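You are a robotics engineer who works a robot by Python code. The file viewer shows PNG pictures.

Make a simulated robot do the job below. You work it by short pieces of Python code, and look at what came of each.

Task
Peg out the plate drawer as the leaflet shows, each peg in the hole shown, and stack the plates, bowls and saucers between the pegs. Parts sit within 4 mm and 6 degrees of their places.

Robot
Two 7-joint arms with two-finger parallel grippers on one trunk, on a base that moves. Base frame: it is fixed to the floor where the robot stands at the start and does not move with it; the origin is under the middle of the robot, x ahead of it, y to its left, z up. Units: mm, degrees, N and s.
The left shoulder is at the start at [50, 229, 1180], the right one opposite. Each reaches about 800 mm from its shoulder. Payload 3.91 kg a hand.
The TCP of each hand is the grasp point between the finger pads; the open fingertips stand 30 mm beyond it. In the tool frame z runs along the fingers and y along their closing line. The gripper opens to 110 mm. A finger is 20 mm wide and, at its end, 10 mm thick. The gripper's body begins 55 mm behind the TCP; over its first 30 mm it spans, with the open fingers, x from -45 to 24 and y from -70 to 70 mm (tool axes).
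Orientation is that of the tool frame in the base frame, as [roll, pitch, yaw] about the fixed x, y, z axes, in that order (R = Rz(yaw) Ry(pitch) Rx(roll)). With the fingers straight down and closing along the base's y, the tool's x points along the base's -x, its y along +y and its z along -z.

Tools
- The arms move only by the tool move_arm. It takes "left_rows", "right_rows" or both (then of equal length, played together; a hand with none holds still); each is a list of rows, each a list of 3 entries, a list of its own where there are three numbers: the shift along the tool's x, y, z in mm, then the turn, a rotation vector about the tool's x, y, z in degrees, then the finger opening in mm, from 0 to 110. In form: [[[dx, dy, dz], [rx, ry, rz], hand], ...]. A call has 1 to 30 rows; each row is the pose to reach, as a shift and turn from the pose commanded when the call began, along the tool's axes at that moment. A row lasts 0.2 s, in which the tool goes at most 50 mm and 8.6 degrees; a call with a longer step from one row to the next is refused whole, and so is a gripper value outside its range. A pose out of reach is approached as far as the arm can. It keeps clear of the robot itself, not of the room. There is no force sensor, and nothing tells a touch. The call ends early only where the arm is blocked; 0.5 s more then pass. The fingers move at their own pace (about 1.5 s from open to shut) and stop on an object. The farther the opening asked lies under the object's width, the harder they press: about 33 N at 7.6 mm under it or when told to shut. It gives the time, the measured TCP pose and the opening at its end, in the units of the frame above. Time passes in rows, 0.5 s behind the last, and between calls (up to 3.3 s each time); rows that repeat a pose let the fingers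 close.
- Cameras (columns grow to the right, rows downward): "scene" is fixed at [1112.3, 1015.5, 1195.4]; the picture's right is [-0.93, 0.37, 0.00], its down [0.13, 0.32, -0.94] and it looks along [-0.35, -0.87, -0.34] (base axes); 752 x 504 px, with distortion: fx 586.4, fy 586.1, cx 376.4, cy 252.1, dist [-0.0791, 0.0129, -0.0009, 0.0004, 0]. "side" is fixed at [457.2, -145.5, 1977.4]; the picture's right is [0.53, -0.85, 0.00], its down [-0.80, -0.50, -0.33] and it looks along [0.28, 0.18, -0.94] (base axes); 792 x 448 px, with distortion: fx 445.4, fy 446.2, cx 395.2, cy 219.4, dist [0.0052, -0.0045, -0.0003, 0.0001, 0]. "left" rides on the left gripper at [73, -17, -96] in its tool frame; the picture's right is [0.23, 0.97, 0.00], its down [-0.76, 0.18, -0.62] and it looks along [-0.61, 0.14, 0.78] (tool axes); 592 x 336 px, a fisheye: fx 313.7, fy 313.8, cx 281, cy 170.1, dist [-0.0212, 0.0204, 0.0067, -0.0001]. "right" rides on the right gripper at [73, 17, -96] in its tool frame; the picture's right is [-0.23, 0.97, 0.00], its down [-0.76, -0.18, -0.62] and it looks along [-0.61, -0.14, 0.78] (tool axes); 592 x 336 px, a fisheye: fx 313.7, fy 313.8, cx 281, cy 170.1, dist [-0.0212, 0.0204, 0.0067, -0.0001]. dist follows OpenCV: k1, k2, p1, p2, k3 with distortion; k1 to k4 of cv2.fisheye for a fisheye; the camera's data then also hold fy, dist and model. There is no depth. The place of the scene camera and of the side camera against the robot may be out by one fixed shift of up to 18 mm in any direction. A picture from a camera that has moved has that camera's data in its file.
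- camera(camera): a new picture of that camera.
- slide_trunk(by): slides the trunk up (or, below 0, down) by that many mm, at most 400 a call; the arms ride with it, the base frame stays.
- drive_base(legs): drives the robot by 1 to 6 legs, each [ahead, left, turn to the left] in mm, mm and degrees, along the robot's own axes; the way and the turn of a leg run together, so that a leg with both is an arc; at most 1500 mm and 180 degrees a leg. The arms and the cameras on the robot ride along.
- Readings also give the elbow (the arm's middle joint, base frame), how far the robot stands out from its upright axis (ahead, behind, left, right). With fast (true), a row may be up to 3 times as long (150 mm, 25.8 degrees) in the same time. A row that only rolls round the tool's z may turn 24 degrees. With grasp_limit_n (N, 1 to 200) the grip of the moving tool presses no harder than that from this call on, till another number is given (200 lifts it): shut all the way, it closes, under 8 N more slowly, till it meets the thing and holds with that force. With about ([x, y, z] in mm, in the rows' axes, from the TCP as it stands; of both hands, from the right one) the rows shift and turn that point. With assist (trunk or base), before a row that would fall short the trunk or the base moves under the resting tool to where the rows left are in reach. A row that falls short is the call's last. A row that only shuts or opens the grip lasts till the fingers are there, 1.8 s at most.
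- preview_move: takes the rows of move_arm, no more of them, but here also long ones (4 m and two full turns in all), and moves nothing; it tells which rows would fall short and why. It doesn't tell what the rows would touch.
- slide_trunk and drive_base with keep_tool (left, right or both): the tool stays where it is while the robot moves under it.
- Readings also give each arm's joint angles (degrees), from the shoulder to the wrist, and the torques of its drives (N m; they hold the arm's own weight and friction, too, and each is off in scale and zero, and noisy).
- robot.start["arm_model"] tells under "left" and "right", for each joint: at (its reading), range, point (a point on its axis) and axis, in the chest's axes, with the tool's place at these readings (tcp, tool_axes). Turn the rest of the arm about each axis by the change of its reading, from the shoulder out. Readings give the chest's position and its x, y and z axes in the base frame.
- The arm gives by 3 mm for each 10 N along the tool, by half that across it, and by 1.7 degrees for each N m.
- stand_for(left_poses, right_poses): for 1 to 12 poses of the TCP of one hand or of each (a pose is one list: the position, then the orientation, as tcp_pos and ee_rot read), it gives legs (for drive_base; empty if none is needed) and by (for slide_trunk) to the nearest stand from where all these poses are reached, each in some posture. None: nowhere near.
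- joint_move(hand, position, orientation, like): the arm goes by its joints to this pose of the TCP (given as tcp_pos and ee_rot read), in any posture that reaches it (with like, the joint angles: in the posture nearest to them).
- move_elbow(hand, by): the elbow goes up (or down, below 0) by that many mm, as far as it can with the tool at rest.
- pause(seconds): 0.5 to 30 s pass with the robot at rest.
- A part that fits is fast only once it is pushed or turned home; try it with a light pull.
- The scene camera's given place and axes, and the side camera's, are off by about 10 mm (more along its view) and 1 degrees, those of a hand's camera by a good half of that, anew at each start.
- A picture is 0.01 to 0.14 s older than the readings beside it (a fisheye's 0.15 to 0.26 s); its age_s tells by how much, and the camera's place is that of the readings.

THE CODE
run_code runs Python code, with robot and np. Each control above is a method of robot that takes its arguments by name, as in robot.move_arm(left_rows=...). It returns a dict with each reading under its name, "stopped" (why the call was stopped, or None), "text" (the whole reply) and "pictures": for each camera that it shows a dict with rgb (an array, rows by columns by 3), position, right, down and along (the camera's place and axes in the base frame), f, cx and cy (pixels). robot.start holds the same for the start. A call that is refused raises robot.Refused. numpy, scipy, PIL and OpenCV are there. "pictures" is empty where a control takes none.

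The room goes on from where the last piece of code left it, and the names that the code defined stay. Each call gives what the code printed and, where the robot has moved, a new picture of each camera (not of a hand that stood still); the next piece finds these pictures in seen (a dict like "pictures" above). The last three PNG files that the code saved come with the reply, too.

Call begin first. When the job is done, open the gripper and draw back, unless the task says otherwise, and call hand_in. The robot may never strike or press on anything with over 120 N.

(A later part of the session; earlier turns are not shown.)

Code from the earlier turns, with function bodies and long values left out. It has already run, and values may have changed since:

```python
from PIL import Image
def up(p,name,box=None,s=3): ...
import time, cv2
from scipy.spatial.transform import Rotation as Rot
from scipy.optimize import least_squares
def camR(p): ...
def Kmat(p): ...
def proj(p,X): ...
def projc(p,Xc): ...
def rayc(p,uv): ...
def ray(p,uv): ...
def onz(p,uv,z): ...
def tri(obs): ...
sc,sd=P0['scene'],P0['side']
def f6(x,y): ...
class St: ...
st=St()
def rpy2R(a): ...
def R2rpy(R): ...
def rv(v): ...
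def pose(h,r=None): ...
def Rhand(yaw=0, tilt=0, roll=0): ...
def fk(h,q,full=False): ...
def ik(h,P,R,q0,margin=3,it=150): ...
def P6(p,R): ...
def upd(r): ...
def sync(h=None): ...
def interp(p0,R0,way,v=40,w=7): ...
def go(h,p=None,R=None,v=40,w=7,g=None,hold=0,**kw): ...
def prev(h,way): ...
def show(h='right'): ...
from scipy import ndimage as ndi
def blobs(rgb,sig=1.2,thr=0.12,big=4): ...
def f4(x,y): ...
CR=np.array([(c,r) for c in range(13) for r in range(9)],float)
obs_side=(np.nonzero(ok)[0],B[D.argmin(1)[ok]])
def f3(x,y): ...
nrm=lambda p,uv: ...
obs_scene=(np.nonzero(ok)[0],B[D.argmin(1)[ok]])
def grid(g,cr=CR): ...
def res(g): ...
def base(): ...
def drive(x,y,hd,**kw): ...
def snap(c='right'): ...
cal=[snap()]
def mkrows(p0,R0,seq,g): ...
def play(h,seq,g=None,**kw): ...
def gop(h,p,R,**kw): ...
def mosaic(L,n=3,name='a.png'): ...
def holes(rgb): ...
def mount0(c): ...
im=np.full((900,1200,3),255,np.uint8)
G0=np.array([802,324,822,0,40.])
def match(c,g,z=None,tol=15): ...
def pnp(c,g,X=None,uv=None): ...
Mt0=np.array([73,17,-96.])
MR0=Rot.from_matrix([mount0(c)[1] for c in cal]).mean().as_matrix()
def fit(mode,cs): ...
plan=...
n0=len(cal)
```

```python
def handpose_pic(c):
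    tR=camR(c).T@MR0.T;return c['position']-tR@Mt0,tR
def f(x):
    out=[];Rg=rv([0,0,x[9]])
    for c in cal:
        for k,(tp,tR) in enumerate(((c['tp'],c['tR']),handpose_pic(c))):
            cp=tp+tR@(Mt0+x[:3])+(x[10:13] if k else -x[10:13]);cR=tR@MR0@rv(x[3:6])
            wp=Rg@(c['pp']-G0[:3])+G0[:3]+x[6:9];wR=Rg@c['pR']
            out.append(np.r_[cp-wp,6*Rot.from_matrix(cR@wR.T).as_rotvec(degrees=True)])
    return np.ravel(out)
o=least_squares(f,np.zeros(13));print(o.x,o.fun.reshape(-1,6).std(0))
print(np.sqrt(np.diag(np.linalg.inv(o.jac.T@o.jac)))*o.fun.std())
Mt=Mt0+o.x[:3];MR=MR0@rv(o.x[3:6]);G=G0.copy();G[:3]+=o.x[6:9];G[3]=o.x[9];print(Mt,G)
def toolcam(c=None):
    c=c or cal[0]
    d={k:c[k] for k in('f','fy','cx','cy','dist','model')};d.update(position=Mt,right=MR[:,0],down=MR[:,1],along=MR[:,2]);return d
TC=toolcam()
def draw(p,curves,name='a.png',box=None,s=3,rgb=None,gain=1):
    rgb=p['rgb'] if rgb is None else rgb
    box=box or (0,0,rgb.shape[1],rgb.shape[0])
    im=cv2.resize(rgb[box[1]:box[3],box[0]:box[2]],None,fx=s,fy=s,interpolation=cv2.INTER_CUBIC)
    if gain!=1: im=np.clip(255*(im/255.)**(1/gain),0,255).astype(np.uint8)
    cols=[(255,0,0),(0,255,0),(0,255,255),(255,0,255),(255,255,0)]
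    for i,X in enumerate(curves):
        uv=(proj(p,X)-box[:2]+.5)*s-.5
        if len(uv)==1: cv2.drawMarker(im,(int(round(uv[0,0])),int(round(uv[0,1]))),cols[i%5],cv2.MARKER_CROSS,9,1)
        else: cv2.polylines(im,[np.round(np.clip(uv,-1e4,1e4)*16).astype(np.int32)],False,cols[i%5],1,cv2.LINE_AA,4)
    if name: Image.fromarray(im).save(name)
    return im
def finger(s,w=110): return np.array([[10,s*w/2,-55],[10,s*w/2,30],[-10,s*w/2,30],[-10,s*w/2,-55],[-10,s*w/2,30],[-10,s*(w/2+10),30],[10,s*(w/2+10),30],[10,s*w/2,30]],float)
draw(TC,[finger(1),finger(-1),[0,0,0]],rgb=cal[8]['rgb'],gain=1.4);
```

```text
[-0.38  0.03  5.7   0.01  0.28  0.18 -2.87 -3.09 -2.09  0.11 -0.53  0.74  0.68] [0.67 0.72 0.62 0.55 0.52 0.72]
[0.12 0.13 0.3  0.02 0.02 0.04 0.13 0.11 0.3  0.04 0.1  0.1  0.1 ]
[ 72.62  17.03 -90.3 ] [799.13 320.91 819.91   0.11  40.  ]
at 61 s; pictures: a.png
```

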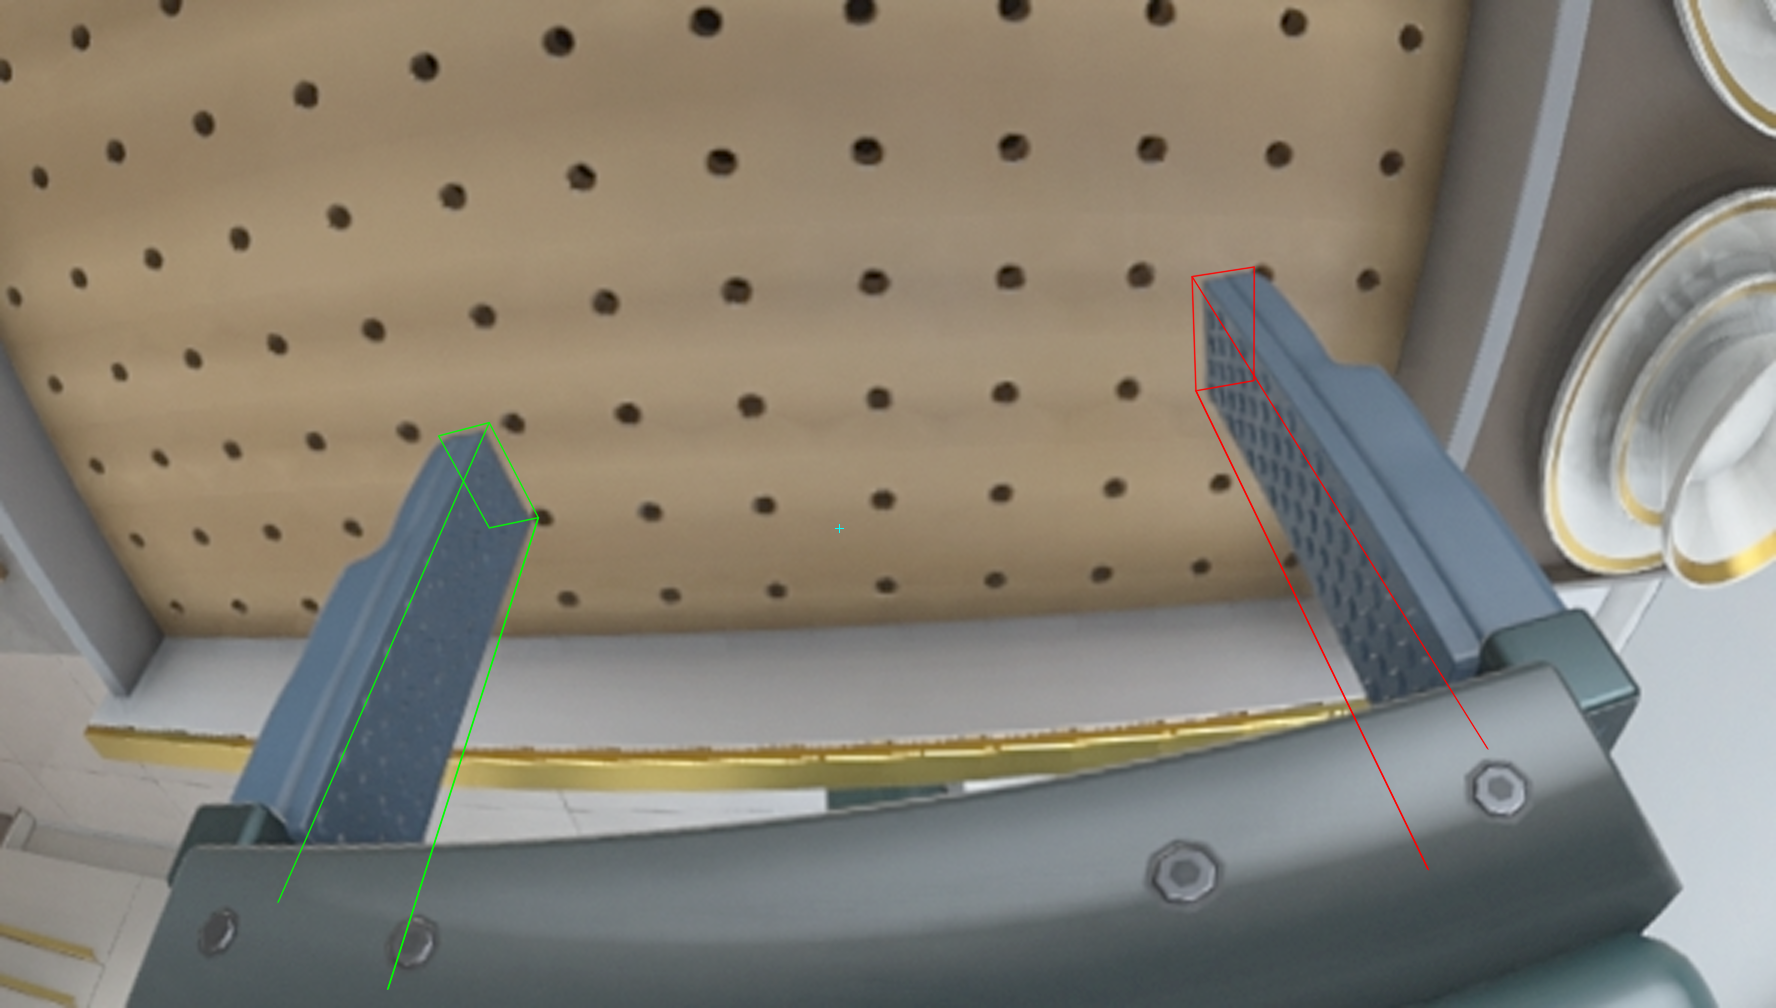

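```python
def setcam(c,p,R):
    c['position']=np.array(p);c['right'],c['down'],c['along']=R[:,0].copy(),R[:,1].copy(),R[:,2].copy()
FIX={}
for nm,c,ob in(('side',sd,obs_side),('scene',sc,obs_scene)):
    X=grid(G)[ob[0]];R0=camR(c)
    f=lambda x:np.r_[(projc(c,(X-c['position']-x[:3])@(rv(x[3:])@R0.T))-ob[1]).ravel()/.3,x[:3]/15,x[3:]/1]
    o=least_squares(f,np.zeros(6),loss='soft_l1');print(nm,o.x,o.fun[:-6].std()*.3)
    FIX[nm]=(c['position']+o.x[:3],rv(o.x[3:])@R0.T)
def snap(cn='right'):
    o=robot.camera(camera=cn);c=dict(o['pictures'][cn])
    if cn=='right':
        c['tp'],c['tR']=pose(cn,o if cn+'_tcp_pos' in o else None);c['q']=st.r[cn+'_joint angles'];c['g']=st.r['right_grip_width']
        p2,R2=handpose_pic(c);c['tp2'],c['tR2']=p2,R2
        c['hp']=(p2+c['tp'])/2;c['hR']=Rot.from_matrix([R2,c['tR']]).mean().as_matrix()
        setcam(c,c['hp']+c['hR']@Mt,c['hR']@MR)
    elif cn in FIX: setcam(c,*FIX[cn])
    return c
sd0=dict(sd);setcam(sd0,*FIX['side']);sc0=dict(sc);setcam(sc0,*FIX['scene'])
print('front corner right top',tri([(sc0,(420,216)),(sd0,(365,279))]))
print('back corner right top',tri([(sc0,(226,253)),(sd0,(437,159))]))
print('bowl A',tri([(sc0,(160+912/5,150+280/5)),(sd0,(380+250/4,150+500/4))]))
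print('bowl B',tri([(sc0,(160+415/5,150+352/5)),(sd0,(380+385/4,150+210/4))]))
print('bowl C',tri([(sc0,(160+325/5,150+230/5)),(sd0,(380+692/4,150+378/4))]))
f7=lambda x,y:(450+(x+.5)/7-.5,255+(y+.5)/7-.5);f9=lambda x,y:(240+(x+.5)/9-.5,160+(y+.5)/9-.5)
for a,b in (((368,172),(537,207)),((498,128),(352,207)),((632,322),(430,135)),((203,480),(980,162)),((318,820),(1125,130)),((493,935),(1050,92)),((775,393),(278,395))):
    print(tri([(sd0,f7(*a)),(sc0,f9(*b))]))
print(onz(sd0,[(558,413),(376,299),(130,150)],790))
go('right',[700,100,1060],Rhand(0,0))
drive(240,-200,30);show()
```

```text
side [  1.74  -7.24 -15.56   0.29   0.46  -0.44] 0.08079845940775875
scene [-14.32  68.05 -16.12  -2.73  -1.08   0.68] 1.4051528842353105
front corner right top (array([604.71,  34.9 , 881.22]), [0.8086793657970007, 0.8086793657968114])
back corner right top (array([993.61,  50.78, 863.51]), [4.9755301775965, 4.975530177596371])
bowl A (array([ 715.9 , -122.96,  881.8 ]), [3.7056824228151766, 3.7056824228151233])
bowl B (array([ 933.73, -103.02,  879.76]), [8.303779757400195, 8.303779757400196])
bowl C (array([ 936.79, -321.26,  887.76]), [13.358724976401064, 13.358724976401097])
(array([ 776.08, -249.72,  918.13]), [6.9140671670032265, 6.914067167003324])
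(array([ 816.06, -281.11,  916.15]), [9.507329045914256, 9.5073290459145])
(array([ 779.03, -347.67,  921.3 ]), [9.704380217468573, 9.704380217468357])
(array([ 655.12, -250.43,  918.4 ]), [5.350531321215134, 5.350531321215044])
(array([ 583.08, -333.29,  907.17]), [5.833003118738434, 5.833003118738522])
(array([ 582.59, -396.16,  908.55]), [6.994625262368056, 6.994625262368011])
(array([ 811.74, -418.55,  835.83]), [12.97314634573398, 12.97314634573407])
[[ 587.04 -523.22  790.  ]
 [ 586.93   -2.38  790.  ]
 [ 574.41  853.66  790.  ]]
base [ 241.9 -202.8   29.6] [239.4, -200.2, 1183.2] [448.0, 295.0, 565.0, 542.0]
right [ 700.8 -200.1 1059.6] [179.7, -0.1, -179.8] g 110.0 err [0. 0. 0.] [0. 0. 0.] q [94.8, 56.7, -82.8, 116.3, -82.5, 98.6, -90.0] elb [681.6, -497.6, 1200.9]
at 65 s; pictures: scene, right, left, side
```

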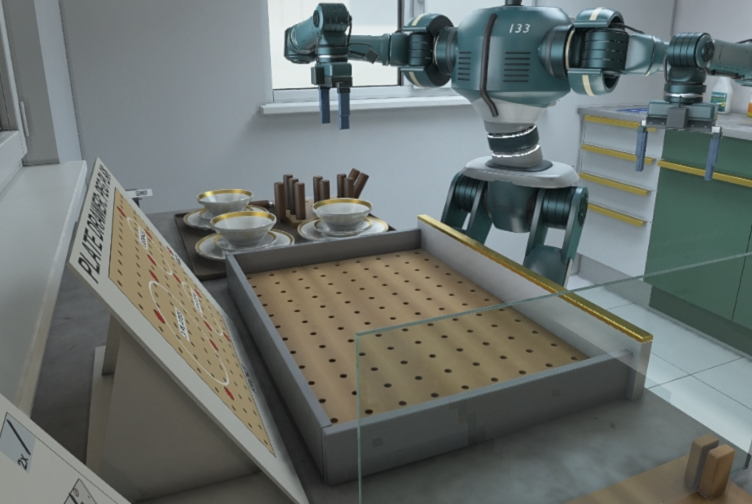

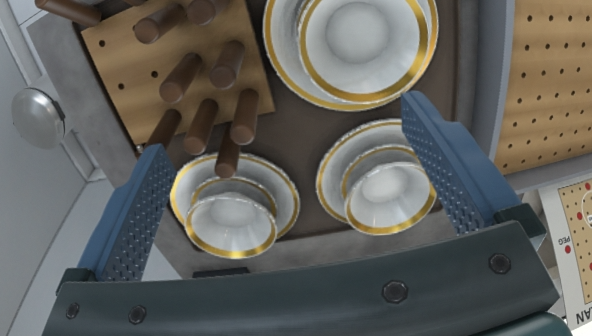

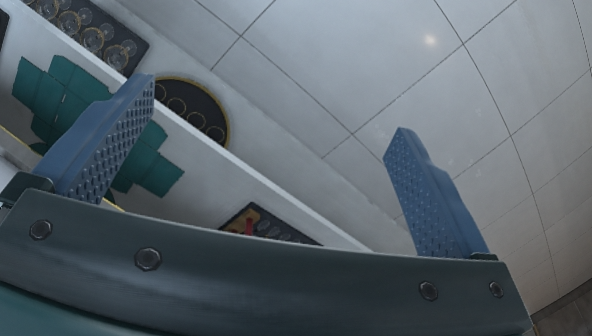

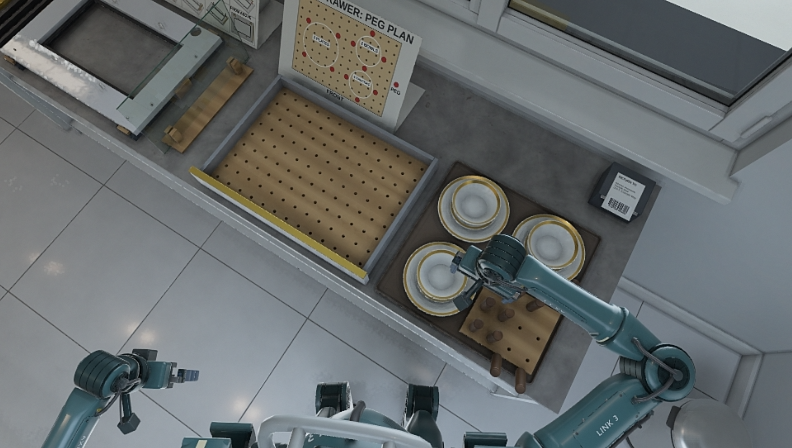

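```python
cor={(1,8):f3(371,661),(12,8):f3(117,235),(12,0):f3(622,159),(1,0):f3(1094,475)}
H,_=cv2.findHomography(np.array(list(cor),np.float32),nrm(sc,list(cor.values())).astype(np.float32))
pr=cv2.perspectiveTransform(CR[None],H)[0];pr=projc(sc,np.c_[pr,np.ones(len(pr))])
B=blobs(sc['rgb'],1,0.1,4)
D=np.linalg.norm(pr[:,None]-B[None],axis=2);ok=D.min(1)<2
obs_scene=(np.nonzero(ok)[0],B[D.argmin(1)[ok]]);print(ok.sum())
c=sc;ob=obs_scene;X=grid(G)[ob[0]];R0=camR(c)
f=lambda x:np.r_[(projc(c,(X-c['position']-x[:3])@(rv(x[3:])@R0.T))-ob[1]).ravel()/.3,x[:3]/15,x[3:]/1]
o=least_squares(f,np.zeros(6),loss='soft_l1');print(o.x,o.fun[:-6].std()*.3)
FIX['scene']=(c['position']+o.x[:3],rv(o.x[3:])@R0.T);setcam(sc0,*FIX['scene'])
for a,b in (((368,172),(537,207)),((498,128),(352,207)),((632,322),(430,135)),((203,480),(980,162)),((318,820),(1125,130)),((493,935),(1050,92)),((775,393),(278,395))):
    print(tri([(sd0,f7(*a)),(sc0,f9(*b))]))
V=[]
plan=[([600,-350,1000],Rhand(0,0)),([700,-450,990],Rhand(65,0)),([770,-330,990],Rhand(0,0)),([740,-260,990],Rhand(-90,0)),([850,-340,985],Rhand(-170,0)),([680,-350,990],Rhand(-170,0))]
for p,R in plan:
    try: gop('right',p,R,hold=2)
    except RuntimeError as e: print(e); continue
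    show();V.append(snap())
def big(c,s=1.5,gain=1.3): return draw(c,[],None,None,s,gain=gain)
mosaic([big(c) for c in V],2)
```

```text
108
[ 6.46  2.83 -5.55 -0.72 -0.03 -1.04] 0.16023225162075985
(array([ 772.88, -248.74,  901.41]), [1.2572990342583232, 1.2572990342583226])
(array([ 811.84, -280.4 ,  898.47]), [0.38774547232417483, 0.38774547232454937])
(array([ 774.15, -347.95,  901.14]), [1.112925954667301, 1.112925954667073])
(array([ 652.71, -249.9 ,  901.58]), [0.4064912998483784, 0.40649129984855886])
(array([ 578.97, -333.91,  887.82]), [0.8952431681091455, 0.895243168109114])
(array([ 577.19, -397.81,  886.9 ]), [1.3316984317277647, 1.3316984317276397])
(array([ 803.95, -418.85,  815.63]), [0.7596468153793828, 0.7596468153793169])
right hand would fall short: row 1 (row 1: joint 4 at its end (1 is at the shoulder); short by 34.0 mm and 0.0 degrees; the last pose is in reach with the trunk moved by -100.0 mm; with assist the robot looks for a place from which the rows are in reach)
right hand would fall short: row 1 (row 1: joint 7 at its end (1 is at the shoulder); short by 50.0 mm and 12.0 degrees; another posture of the arm reaches the last pose; with assist the robot looks for a place from which the rows are in reach)
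right [ 770.4 -329.4  989.3] [179.8, -0.2, -179.7] g 110.0 err [ 0.4  0.6 -0.7] [0.2 0.2 0.3] q [84.8, 77.9, -84.9, 111.5, -90.8, 90.3, -116.8] elb [617.7, -589.5, 1180.4]
right [ 739.9 -258.2  990.8] [-179.9, 0.0, 89.9] g 110.0 err [-0.1  1.8  0.8] [ 0.   0.1 -0.1] q [87.2, 67.7, -87.1, 115.0, -90.7, 90.6, -12.7] elb [651.7, -548.9, 1175.4]
right [ 849.3 -339.5  986.5] [-180.0, 0.1, 10.1] g 110.0 err [-0.7  0.5  1.5] [-0.02  0.1   0.1 ] q [83.9, 70.5, -83.5, 91.5, -91.9, 90.7, 40.7] elb [645.7, -560.8, 1172.9]
right [ 679.9 -348.4  989.8] [-180.0, 0.0, 10.2] g 110.0 err [-0.1  1.6 -0.2] [0.  0.  0.2] q [80.5, 89.1, -81.2, 132.1, -90.5, 89.5, 62.7] elb [569.6, -630.4, 1183.1]
at 75 s; pictures: scene, right, side, a.png
```

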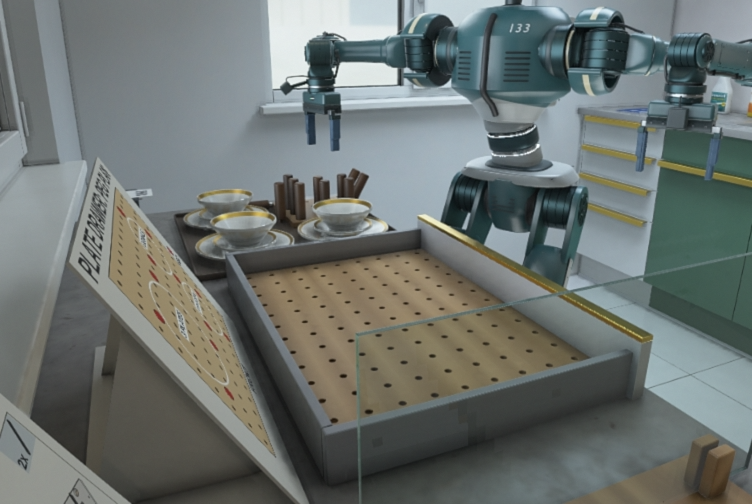

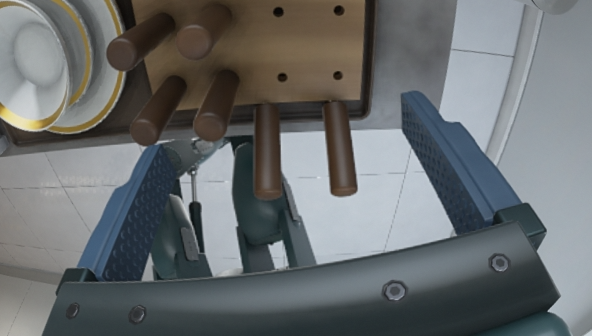

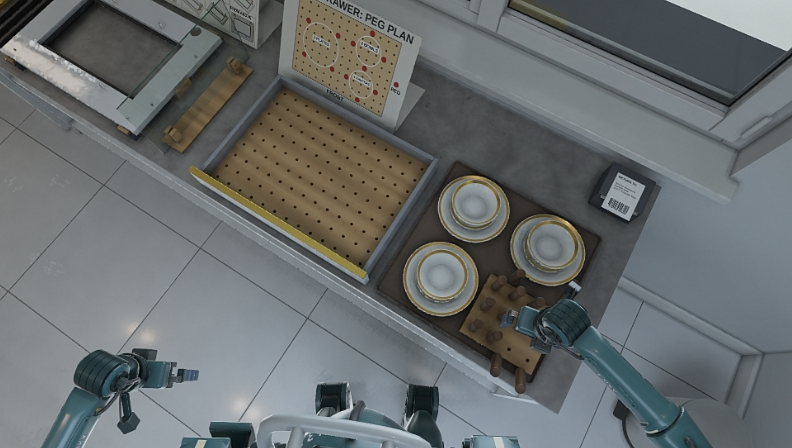

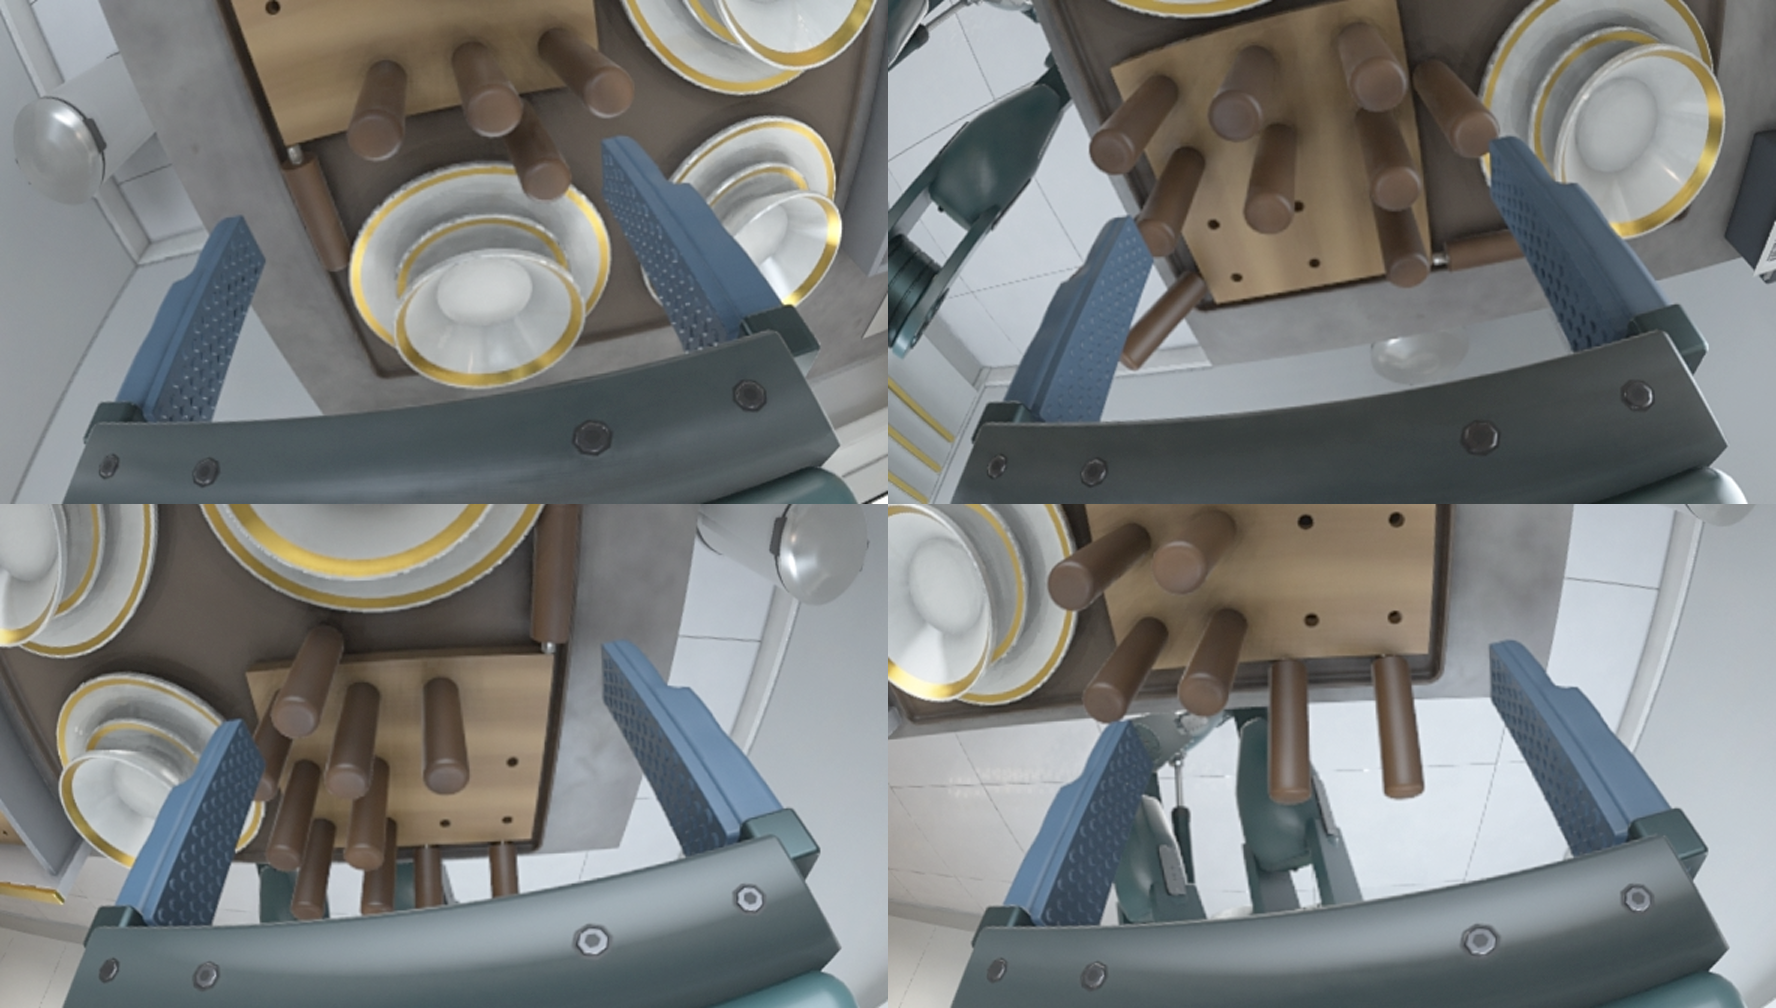

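```python
draw(V[3],[],'a.png',(230,60,390,210),6,gain=1.8)
draw(V[1],[],'b.png',(140,20,440,260),4,gain=1.8)
draw(V[2],[],'c.png',(150,0,410,170),5,gain=1.8);
```

```text
at 75 s; pictures: a.png, b.png, c.png
```

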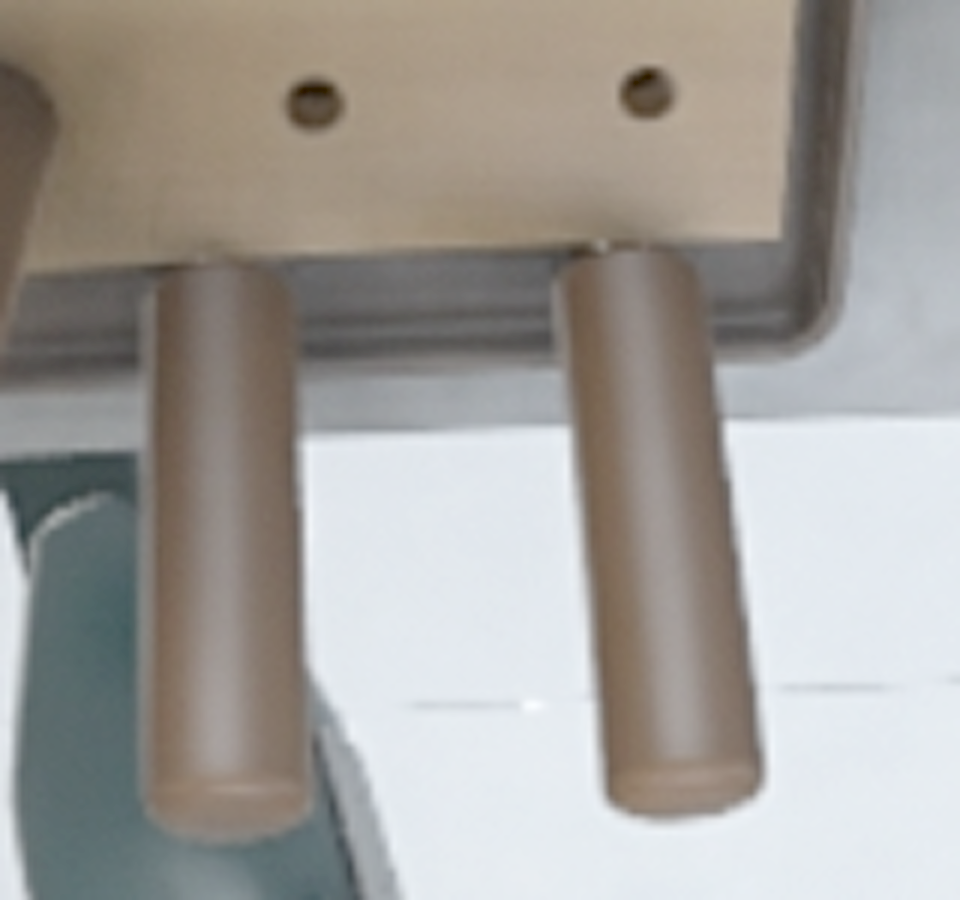

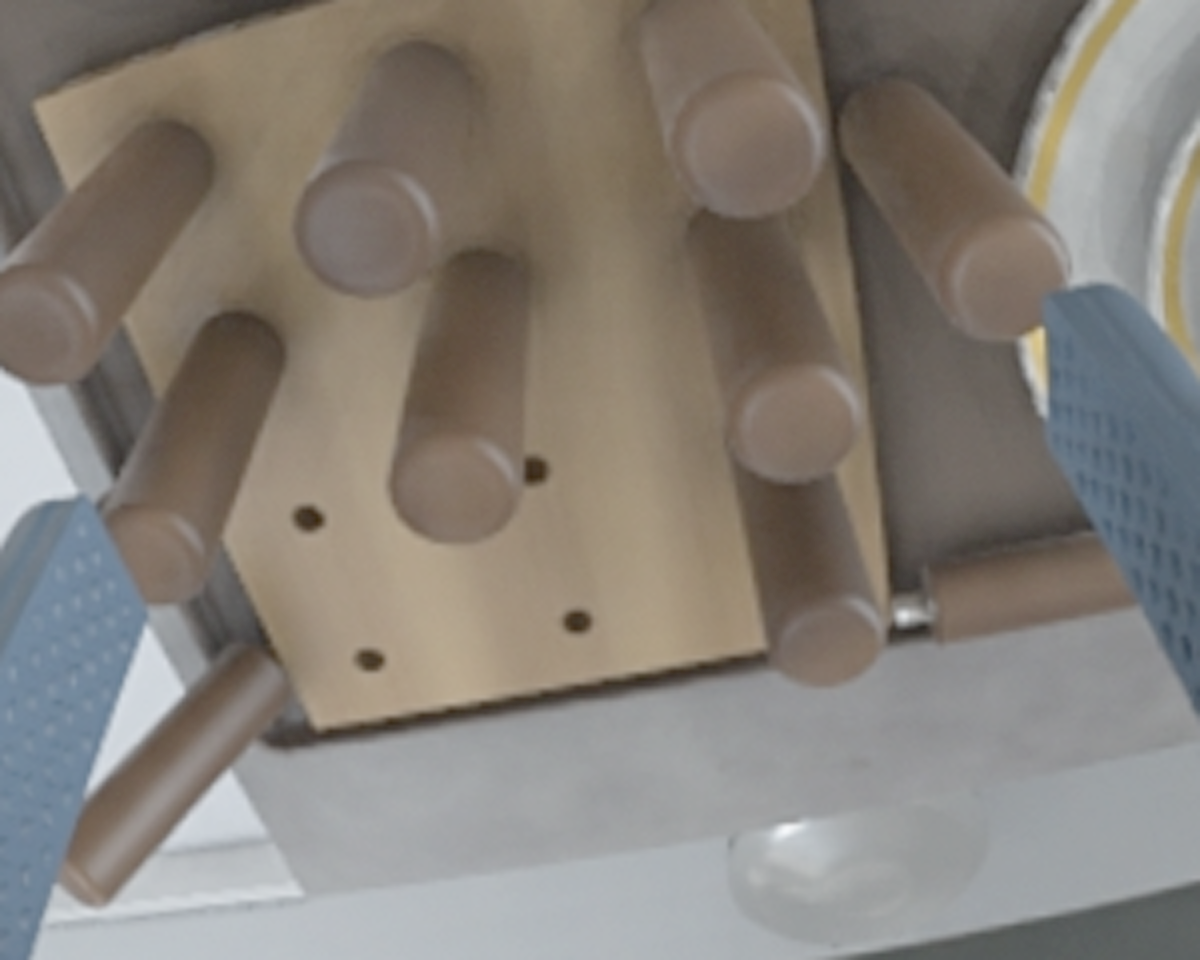

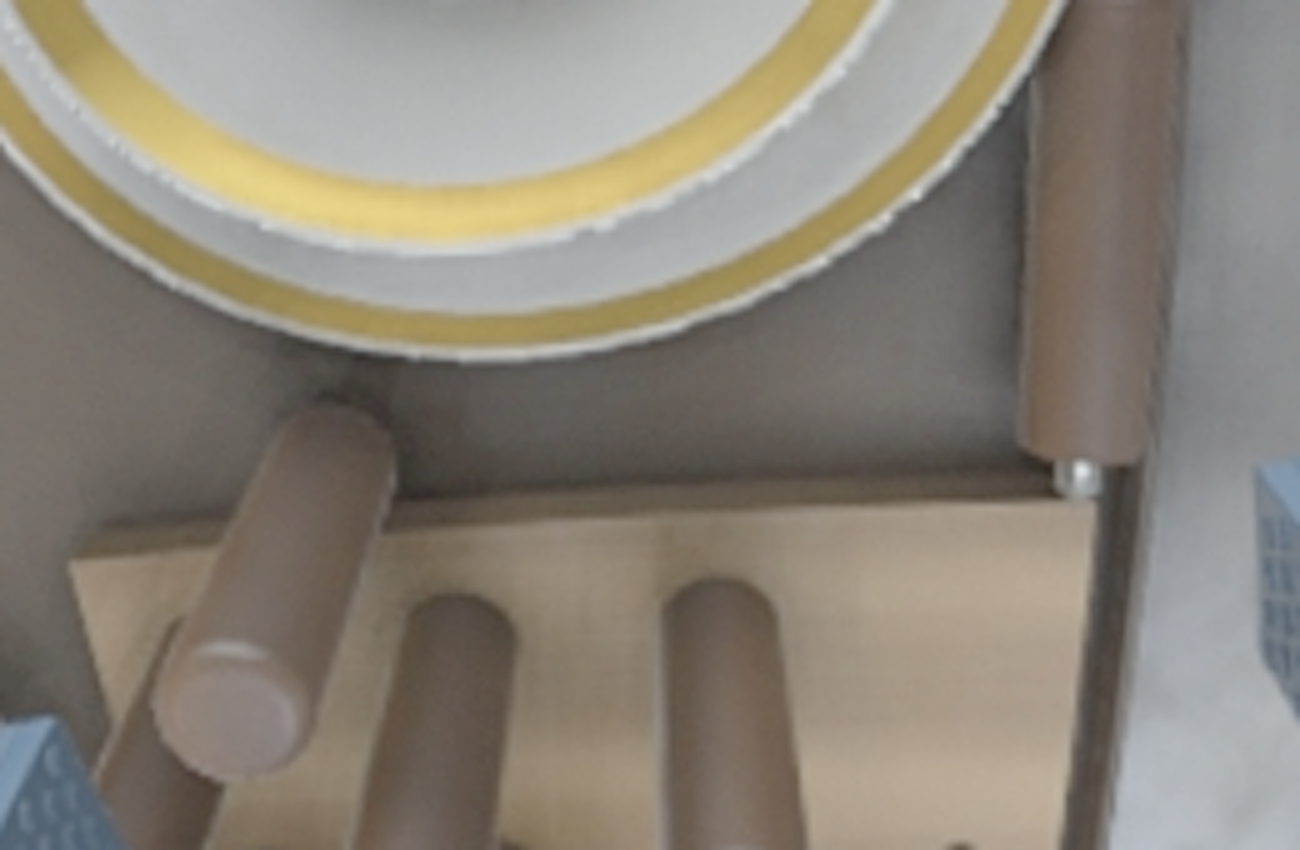

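```python
go('right',[700,-300,1040],Rhand(-100,0))
drive(110,-170,10);show()
plan=[([620,-290,990],Rhand(-90,0)),([600,-350,990],Rhand(0,0)),([620,-450,970],Rhand(45,0)),([540,-365,960],Rhand(0,25))]
n0=len(V)
for p,R in plan:
    try: gop('right',p,R,hold=2)
    except RuntimeError as e: print(e); continue
    show();V.append(snap())
mosaic([big(c) for c in V[n0:]],2)
```

```text
base [ 104.7 -170.9   11. ] [108.1, -169.1, 1186.8] [436.0, 295.0, 566.0, 591.0]
right [ 512.3 -412.4 1039.8] [-180.0, 0.0, 61.2] g 110.0 err [0. 0. 0.] [0. 0. 0.] q [85.7, 76.7, -76.4, 125.5, -85.3, 98.3, -1.2] elb [345.5, -660.4, 1187.0]
right [ 618.9 -291.4  990.3] [-179.9, 0.1, 90.1] g 110.0 err [-1.1 -1.4  0.3] [-0.1  0.1  0.1] q [81.9, 45.8, -80.4, 98.0, -95.1, 94.7, -27.6] elb [466.0, -544.6, 1158.2]
right [ 597.  -350.6  990.6] [-179.9, 0.0, -180.0] g 110.0 err [-3.  -0.6  0.6] [-0.1  0.   0. ] q [81.2, 57.5, -80.8, 105.9, -94.0, 93.2, -121.2] elb [425.6, -596.9, 1166.2]
right hand would fall short: row 1 (row 1: joint 7 at its end (1 is at the shoulder); short by 17.0 mm and 8.0 degrees; another posture of the arm reaches the last pose; with assist the robot looks for a place from which the rows are in reach)
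right [ 539.5 -364.6  959.9] [-179.8, 25.0, 180.0] g 110.0 err [-0.5  0.4 -0.1] [-0.18 -0.   -0.08] q [72.8, 72.3, -85.2, 136.3, -126.5, 80.2, -101.7] elb [361.8, -647.1, 1159.1]
at 86 s; pictures: scene, right, left, side, a.png
```

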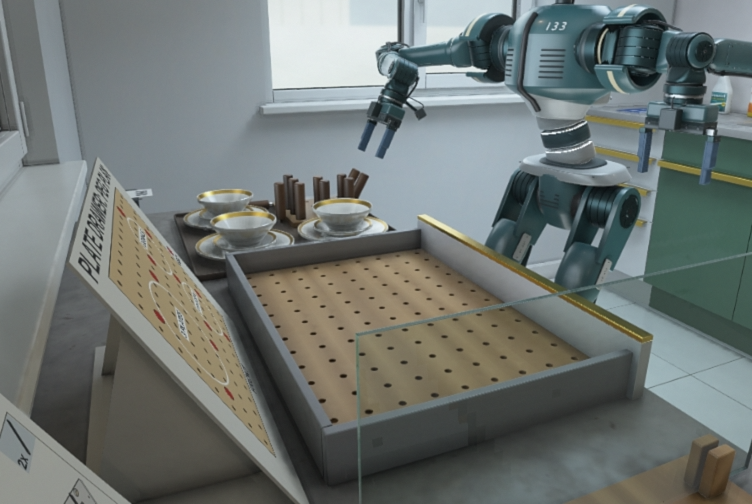

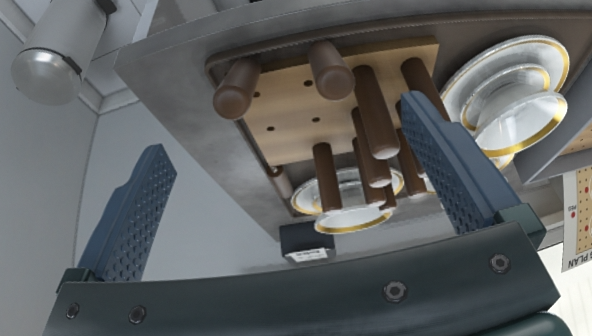

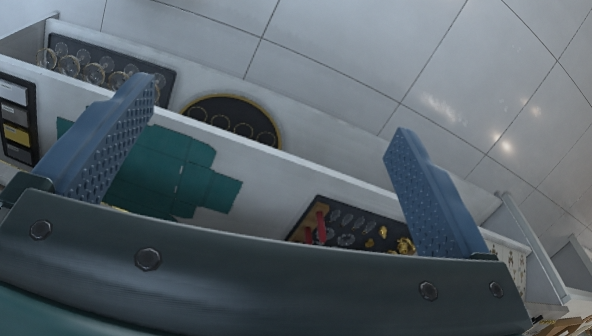

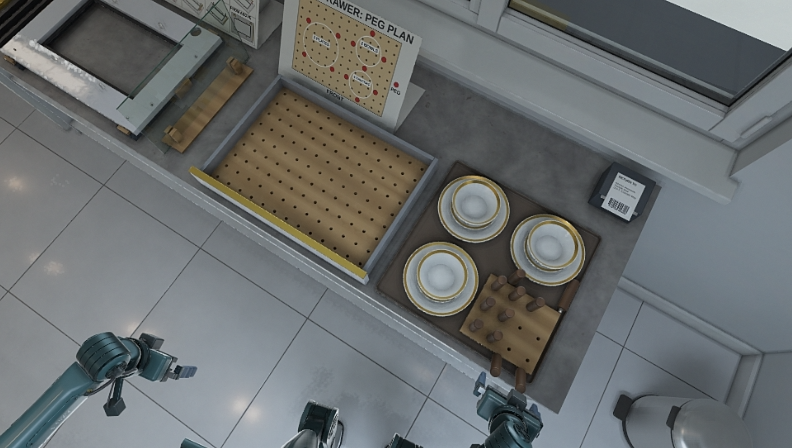

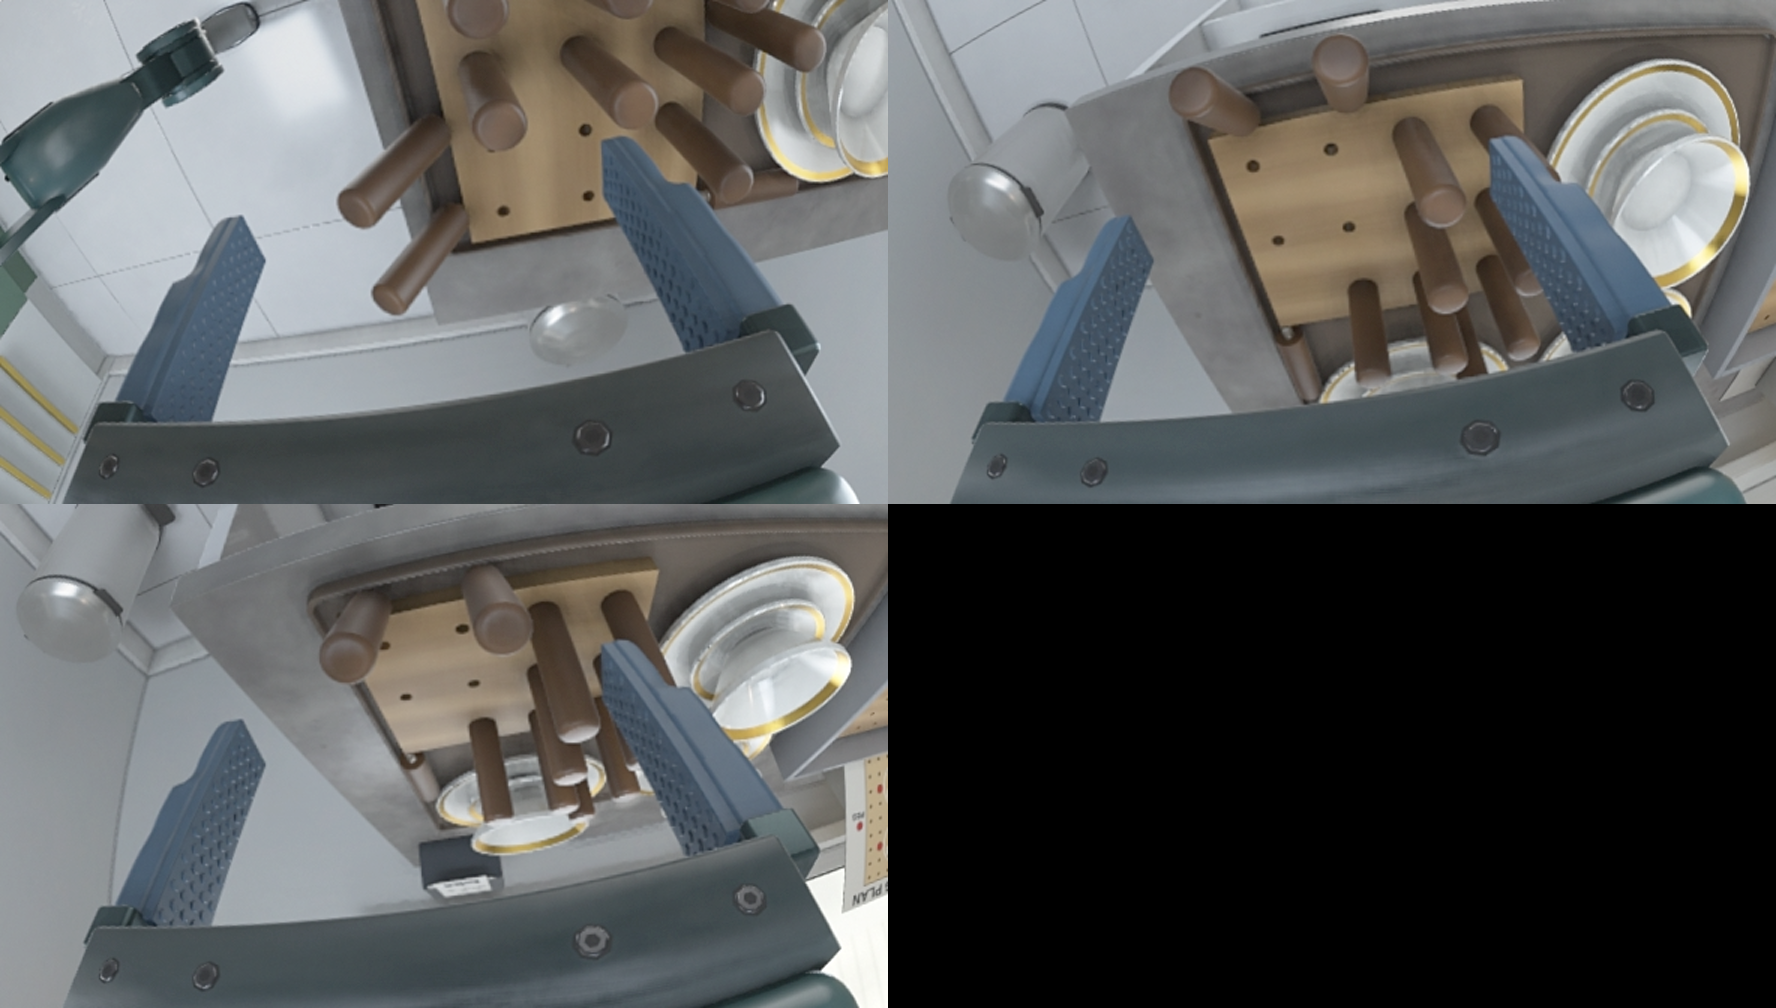

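```python
from scipy.spatial import ConvexHull
def frame(a):
    a=np.array(a,float);a/=np.linalg.norm(a);t=np.array([0,1.,0]) if abs(a[1])<.9 else np.array([1.,0,0])
    x=np.cross(t,a);x/=np.linalg.norm(x);return np.c_[x,np.cross(a,x),a]
ANG=np.linspace(0,2*np.pi,72,endpoint=False)
PD=dict(r=11.,L=80.,f=2.5)
def peg_local(r,L,f):
    prof=[(r,0),(r,L-f)]+[(r-f+f*np.cos(t),L-f+f*np.sin(t)) for t in np.radians([22,45,68,90])]
    return np.vstack([np.c_[q*np.cos(ANG),q*np.sin(ANG),ANG*0+z] for q,z in prof])
def sil(c,B,F,loc,step=2.5):
    X=B+loc@F.T;d=X-c['position'];Fv=frame(d.mean(0));u=d@Fv;u=u[:,:2]/u[:,2:]
    hv=ConvexHull(u).vertices;P=loc[np.r_[hv,hv[0]]];U=proj(c,B+P@F.T)
    s=np.r_[0,np.cumsum(np.linalg.norm(np.diff(U,axis=0),axis=1))];t=np.arange(0,s[-1],step)
    Pl=np.c_[[np.interp(t,s,P[:,k]) for k in range(3)]].T;U=proj(c,B+Pl@F.T)
    T=np.roll(U,-1,0)-np.roll(U,1,0);T/=np.linalg.norm(T,axis=1)[:,None];N=np.c_[T[:,1],-T[:,0]]
    if ((U-U.mean(0))*N).sum()<0:N=-N
    return Pl,U,N
def edges(rgbf,U,N,w=3,minc=3):
    s=np.arange(-w-1,w+1.01,.25);T=np.c_[-N[:,1],N[:,0]];prof=0
    for k in(-1,0,1):
        Q=(U[:,None]+s[None,:,None]*N[:,None]+k*T[:,None]).astype(np.float32)
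        prof=prof+cv2.remap(rgbf,Q[...,0],Q[...,1],cv2.INTER_CUBIC,borderMode=cv2.BORDER_REPLICATE)/3
    g=np.linalg.norm(ndi.gaussian_filter1d(prof,2,axis=1,order=1,mode='nearest'),axis=2)*4
    sc_=g*np.exp(-(s/w)**2*.7);sc_[:,:4]=0;sc_[:,-4:]=0
    pk=np.zeros_like(g,bool);pk[:,1:-1]=(g[:,1:-1]>=g[:,:-2])&(g[:,1:-1]>=g[:,2:]);sc_=sc_*pk
    i=np.clip(sc_.argmax(1),1,len(s)-2);k=np.arange(len(U))
    a,b,cc=g[k,i-1],g[k,i],g[k,i+1];off=s[i]+.25*.5*(a-cc)/(a-2*b+cc-1e-9)
    ok=(sc_.max(1)>minc)&(U[:,0]>3)&(U[:,1]>3)&(U[:,0]<rgbf.shape[1]-4)&(U[:,1]<rgbf.shape[0]-4)
    return U+off[:,None]*N,ok,b
def gmask(w):
    m=np.zeros((336,592),np.uint8)
    cv2.fillPoly(m,[np.array([(35,336),(55,278),(150,279),(250,271),(350,257),(450,235),(520,216),(565,295),(580,336)])],1)
    for s in(1,-1):
        for z0,z1,th in((-55,5,17),(5,31,11.5)):
            P=np.array([[x,s*y,z] for x in(-10.5,10.5) for y in(w/2,w/2+th) for z in(z0,z1)],float)
            cv2.fillConvexPoly(m,cv2.convexHull(np.round(proj(TC,P)).astype(np.int32)),1)
    return cv2.dilate(m,np.ones((7,7),np.uint8))
def inmask(m,U):
    i=np.clip(np.round(U).astype(int),0,[m.shape[1]-1,m.shape[0]-1]);return m[i[:,1],i[:,0]]>0
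def adj(c,x):
    d=dict(c);setcam(d,c['position']+x[:3],rv(x[3:])@camR(c).T);return d
def fitpegs(views,pegs,ws=(5,3,2,1.5),fitdim=False,fitcam=True,free=None,verbose=True):
    names=list(pegs);free=free or names;cx=np.zeros((len(views),6))
    for c in views:
        if 'f32' not in c: c['f32']=c['rgb'].astype(np.float32)
    for w in ws:
        loc=peg_local(**PD);obs=[]
        for vi,c0 in enumerate(views):
            c=adj(c0,cx[vi]);m=gmask(c['g']) if 'g' in c else np.zeros(c['rgb'].shape[:2],np.uint8)
            order=sorted(names,key=lambda n:np.linalg.norm(pegs[n][0]+pegs[n][1]*PD['L']/2-c['position']))
            for n in order:
                B,a=pegs[n];F=frame(a)
                if (B+a*40-c['position'])@c['along']<20: continue
                Pl,U,N=sil(c,B,F,loc)
                if n in free:
                    E,ok,stv=edges(c['f32'],U,N,w);ok&=~inmask(m,U)
                    if ok.sum()>4: obs.append((vi,free.index(n),Pl[ok],E[ok],N[ok],np.clip(stv[ok]/15,.3,1)))
                cv2.fillPoly(m,[np.round(U+2*N).astype(np.int32)],1)
        Fs=[frame(pegs[n][1]) for n in free];nv=len(views);npg=len(free)
        def f(x):
            out=[];xc=x[:6*nv].reshape(-1,6);xp=x[6*nv:6*nv+5*npg].reshape(-1,5);cs=[adj(c,xc[i]) for i,c in enumerate(views)]
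            for vi,pi,Pl,E,N,wt in obs:
                P=Pl*[1+x[-2]/PD['r'],1+x[-2]/PD['r'],1+x[-1]/PD['L']]
                X=pegs[free[pi]][0]+xp[pi,:3]+P@(Fs[pi]@rv([xp[pi,3],xp[pi,4],0])).T
                out.append(((proj(cs[vi],X)-E)*N).sum(1)*wt/(.25*w))
            out=np.concatenate(out);out=np.sign(out)*np.sqrt(np.log1p(out**2))
            return np.r_[out,(xc/(np.array([.7]*3+[.1]*3)*(1 if fitcam else .01))).ravel(),x[-2:]*(.2 if fitdim else 100),xp.ravel()*.02]
        o=least_squares(f,np.r_[cx.ravel(),np.zeros(5*npg+2)],max_nfev=8);x=o.x
        cx=x[:6*nv].reshape(-1,6);xp=x[6*nv:-2].reshape(-1,5)
        for i,n in enumerate(free): pegs[n]=(pegs[n][0]+xp[i,:3],(Fs[i]@rv([xp[i,3],xp[i,4],0]))[:,2])
        if fitdim: PD['r']+=x[-2];PD['L']+=x[-1]
        if verbose: print(w,len(o.fun),round(o.fun.std(),2),PD)
    return [adj(c,cx[i]) for i,c in enumerate(views)]
def pegcurves(c,pegs):
    out=[]
    for B,a in pegs.values():
        F=frame(a)
        if (B+a*40-c['position'])@c['along']<20: continue
        Pl=sil(c,B,F,peg_local(**PD))[0];out.append(B+np.r_[Pl,Pl[:1]]@F.T)
    return out
m15=lambda x,y,i:((x-888*(i%2)+.5)/1.5-.5,(y-504*(i//2)+.5)/1.5-.5)
print('holes',tri([(V[3],m15(1311,620,3)),(V[5],m15(1330,149,1)),(V[6],m15(462,628,2))]),tri([(V[3],m15(1395,617,3)),(V[5],m15(1253,165,1)),(V[4],m15(503,211,0))]),tri([(V[3],m15(1305,521,3)),(V[5],m15(1348,227,1)),(V[4],m15(586,129,0))]))
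print('lean tops',tri([(V[3],m15(1289,792,3)),(V[5],m15(1341,60,1)),(V[4],m15(356,208,0))]),tri([(V[3],m15(1404,790,3)),(V[5],m15(1193,92,1)),(V[4],m15(387,299,0))]))
print('lean bases',tri([(V[3],m15(1288,668,3)),(V[4],m15(433,128,0))]),tri([(V[3],m15(1391,666,3)),(V[4],m15(454,216,0))]))
print('lying',tri([(V[0],m15(298,163,0)),(V[2],m15(551,638,2))]),onz(V[0],[m15(335,265,0)],815))
```

```text
holes (array([ 651.18, -349.32,  816.99]), [0.6435288438000658, 0.7043603682730913, 0.8847147530698807]) (array([ 652.27, -399.39,  816.84]), [1.2934906569716937, 0.7094825223831096, 1.4835031662169988]) (array([ 712.7 , -349.11,  817.52]), [1.441016494456213, 0.5906918576571997, 1.9366869181929984])
lean tops (array([ 578.7 , -332.84,  886.73]), [0.7513219551930284, 0.6808982132796986, 0.4117106899782791]) (array([ 576.62, -397.37,  886.24]), [1.1926312447712841, 0.25723580340382185, 0.9865305508433103])
lean bases (array([ 618.81, -332.52,  813.26]), [1.782827621303879, 1.7828276213038474]) (array([ 619.1 , -397.65,  816.3 ]), [1.8977418651323759, 1.8977418651326028])
lying (array([ 809.09, -416.76,  820.06]), [1.038147847233466, 1.0381478472335586]) [[ 896.84 -421.4   815.  ]]
at 86 s; pictures: none, as the robot has not moved
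```

```python
Z=np.array([0,0,1.])
def unit(v): v=np.array(v,float);return v/np.linalg.norm(v)
PD.update(r=11.5,L=84.)
pegs={}
for n,(x,y) in dict(h00=(651,-249.5),h01=(651.5,-299.5),h10=(712,-249),h11=(712,-299),h20=(772.5,-248.5),h21=(773,-298.5),h22=(773.5,-348.5)).items(): pegs[n]=(np.array([x,y,817.]),Z.copy())
pegs['stand']=(np.array([812,-280.5,814.]),Z.copy())
pegs['leanL']=(np.array([620.,-332.5,814]),unit([-41,0,73]))
pegs['leanR']=(np.array([620.,-397.6,814]),unit([-43,0,72]))
pegs['lie']=(np.array([811.,-417,816]),unit([84,-3,0]))
t0=time.time();Va=fitpegs(V,pegs,fitdim=True);print(time.time()-t0)
for n,(B,a) in pegs.items(): print(n,B,np.degrees(np.arcsin(a)),B+a*PD['L'])
for a,b in zip(Va,V): print(a['position']-b['position'],Rot.from_matrix(camR(a).T@camR(b)).as_rotvec(degrees=True))
mosaic([draw(c,pegcurves(c,pegs),None,(110,0,430,220),2.6,gain=1.4) for c in Va[:6]],2)
```

```text
5 3751 0.52 {'r': np.float64(11.675492909660433), 'L': np.float64(84.64888163373598), 'f': 2.5}
3 3762 0.6 {'r': np.float64(11.676732739582025), 'L': np.float64(84.7488192435596), 'f': 2.5}
2 3733 0.67 {'r': np.float64(11.685903298724602), 'L': np.float64(84.67757397676027), 'f': 2.5}
1.5 3705 0.76 {'r': np.float64(11.698717375579784), 'L': np.float64(84.66219467866095), 'f': 2.5}
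48.68907880783081
h00 [ 651.58 -248.94  816.88] [ 0.25 -0.05 89.75] [ 651.95 -249.02  901.54]
h01 [ 651.63 -299.02  816.73] [ 0.24 -0.   89.76] [ 651.98 -299.02  901.39]
h10 [ 711.65 -248.62  816.64] [-0.02 -0.26 89.74] [ 711.62 -249.    901.3 ]
h11 [ 711.79 -298.91  816.73] [ 0.08 -0.12 89.86] [ 711.91 -299.08  901.39]
h20 [ 771.55 -248.63  817.36] [-0.13  0.02 89.87] [ 771.36 -248.59  902.02]
h21 [ 771.81 -298.81  817.14] [-0.1   0.16 89.81] [ 771.67 -298.58  901.81]
h22 [ 771.97 -348.8   816.65] [ 0.01 -0.09 89.91] [ 772.   -348.94  901.31]
stand [ 811.12 -279.27  814.86] [-0.2  -0.27 89.66] [ 810.82 -279.67  899.52]
leanL [ 618.69 -332.96  815.16] [-29.42   0.03  60.58] [ 577.1  -332.92  888.9 ]
leanR [ 618.88 -397.07  815.08] [-30.91  -0.13  59.09] [ 575.39 -397.27  887.72]
lie [ 809.5  -416.67  815.92] [89.53 -0.11 -0.46] [ 894.16 -416.83  815.25]
[ 0.64 -0.61  0.4 ] [ 0.09  0.02 -0.04]
[-0.49 -0.41  1.13] [ 0.01 -0.02 -0.02]
[-0.05  0.02 -0.23] [ 0.08 -0.15 -0.04]
[0.12 0.51 0.08] [ 0.1  -0.2   0.01]
[-0.    1.1  -1.38] [-0.32  0.37  0.02]
[-0.19 -0.11 -0.96] [ 0.02 -0.03 -0.  ]
[-0.03 -0.49  0.96] [0.02 0.01 0.02]
at 86 s; pictures: a.png
```

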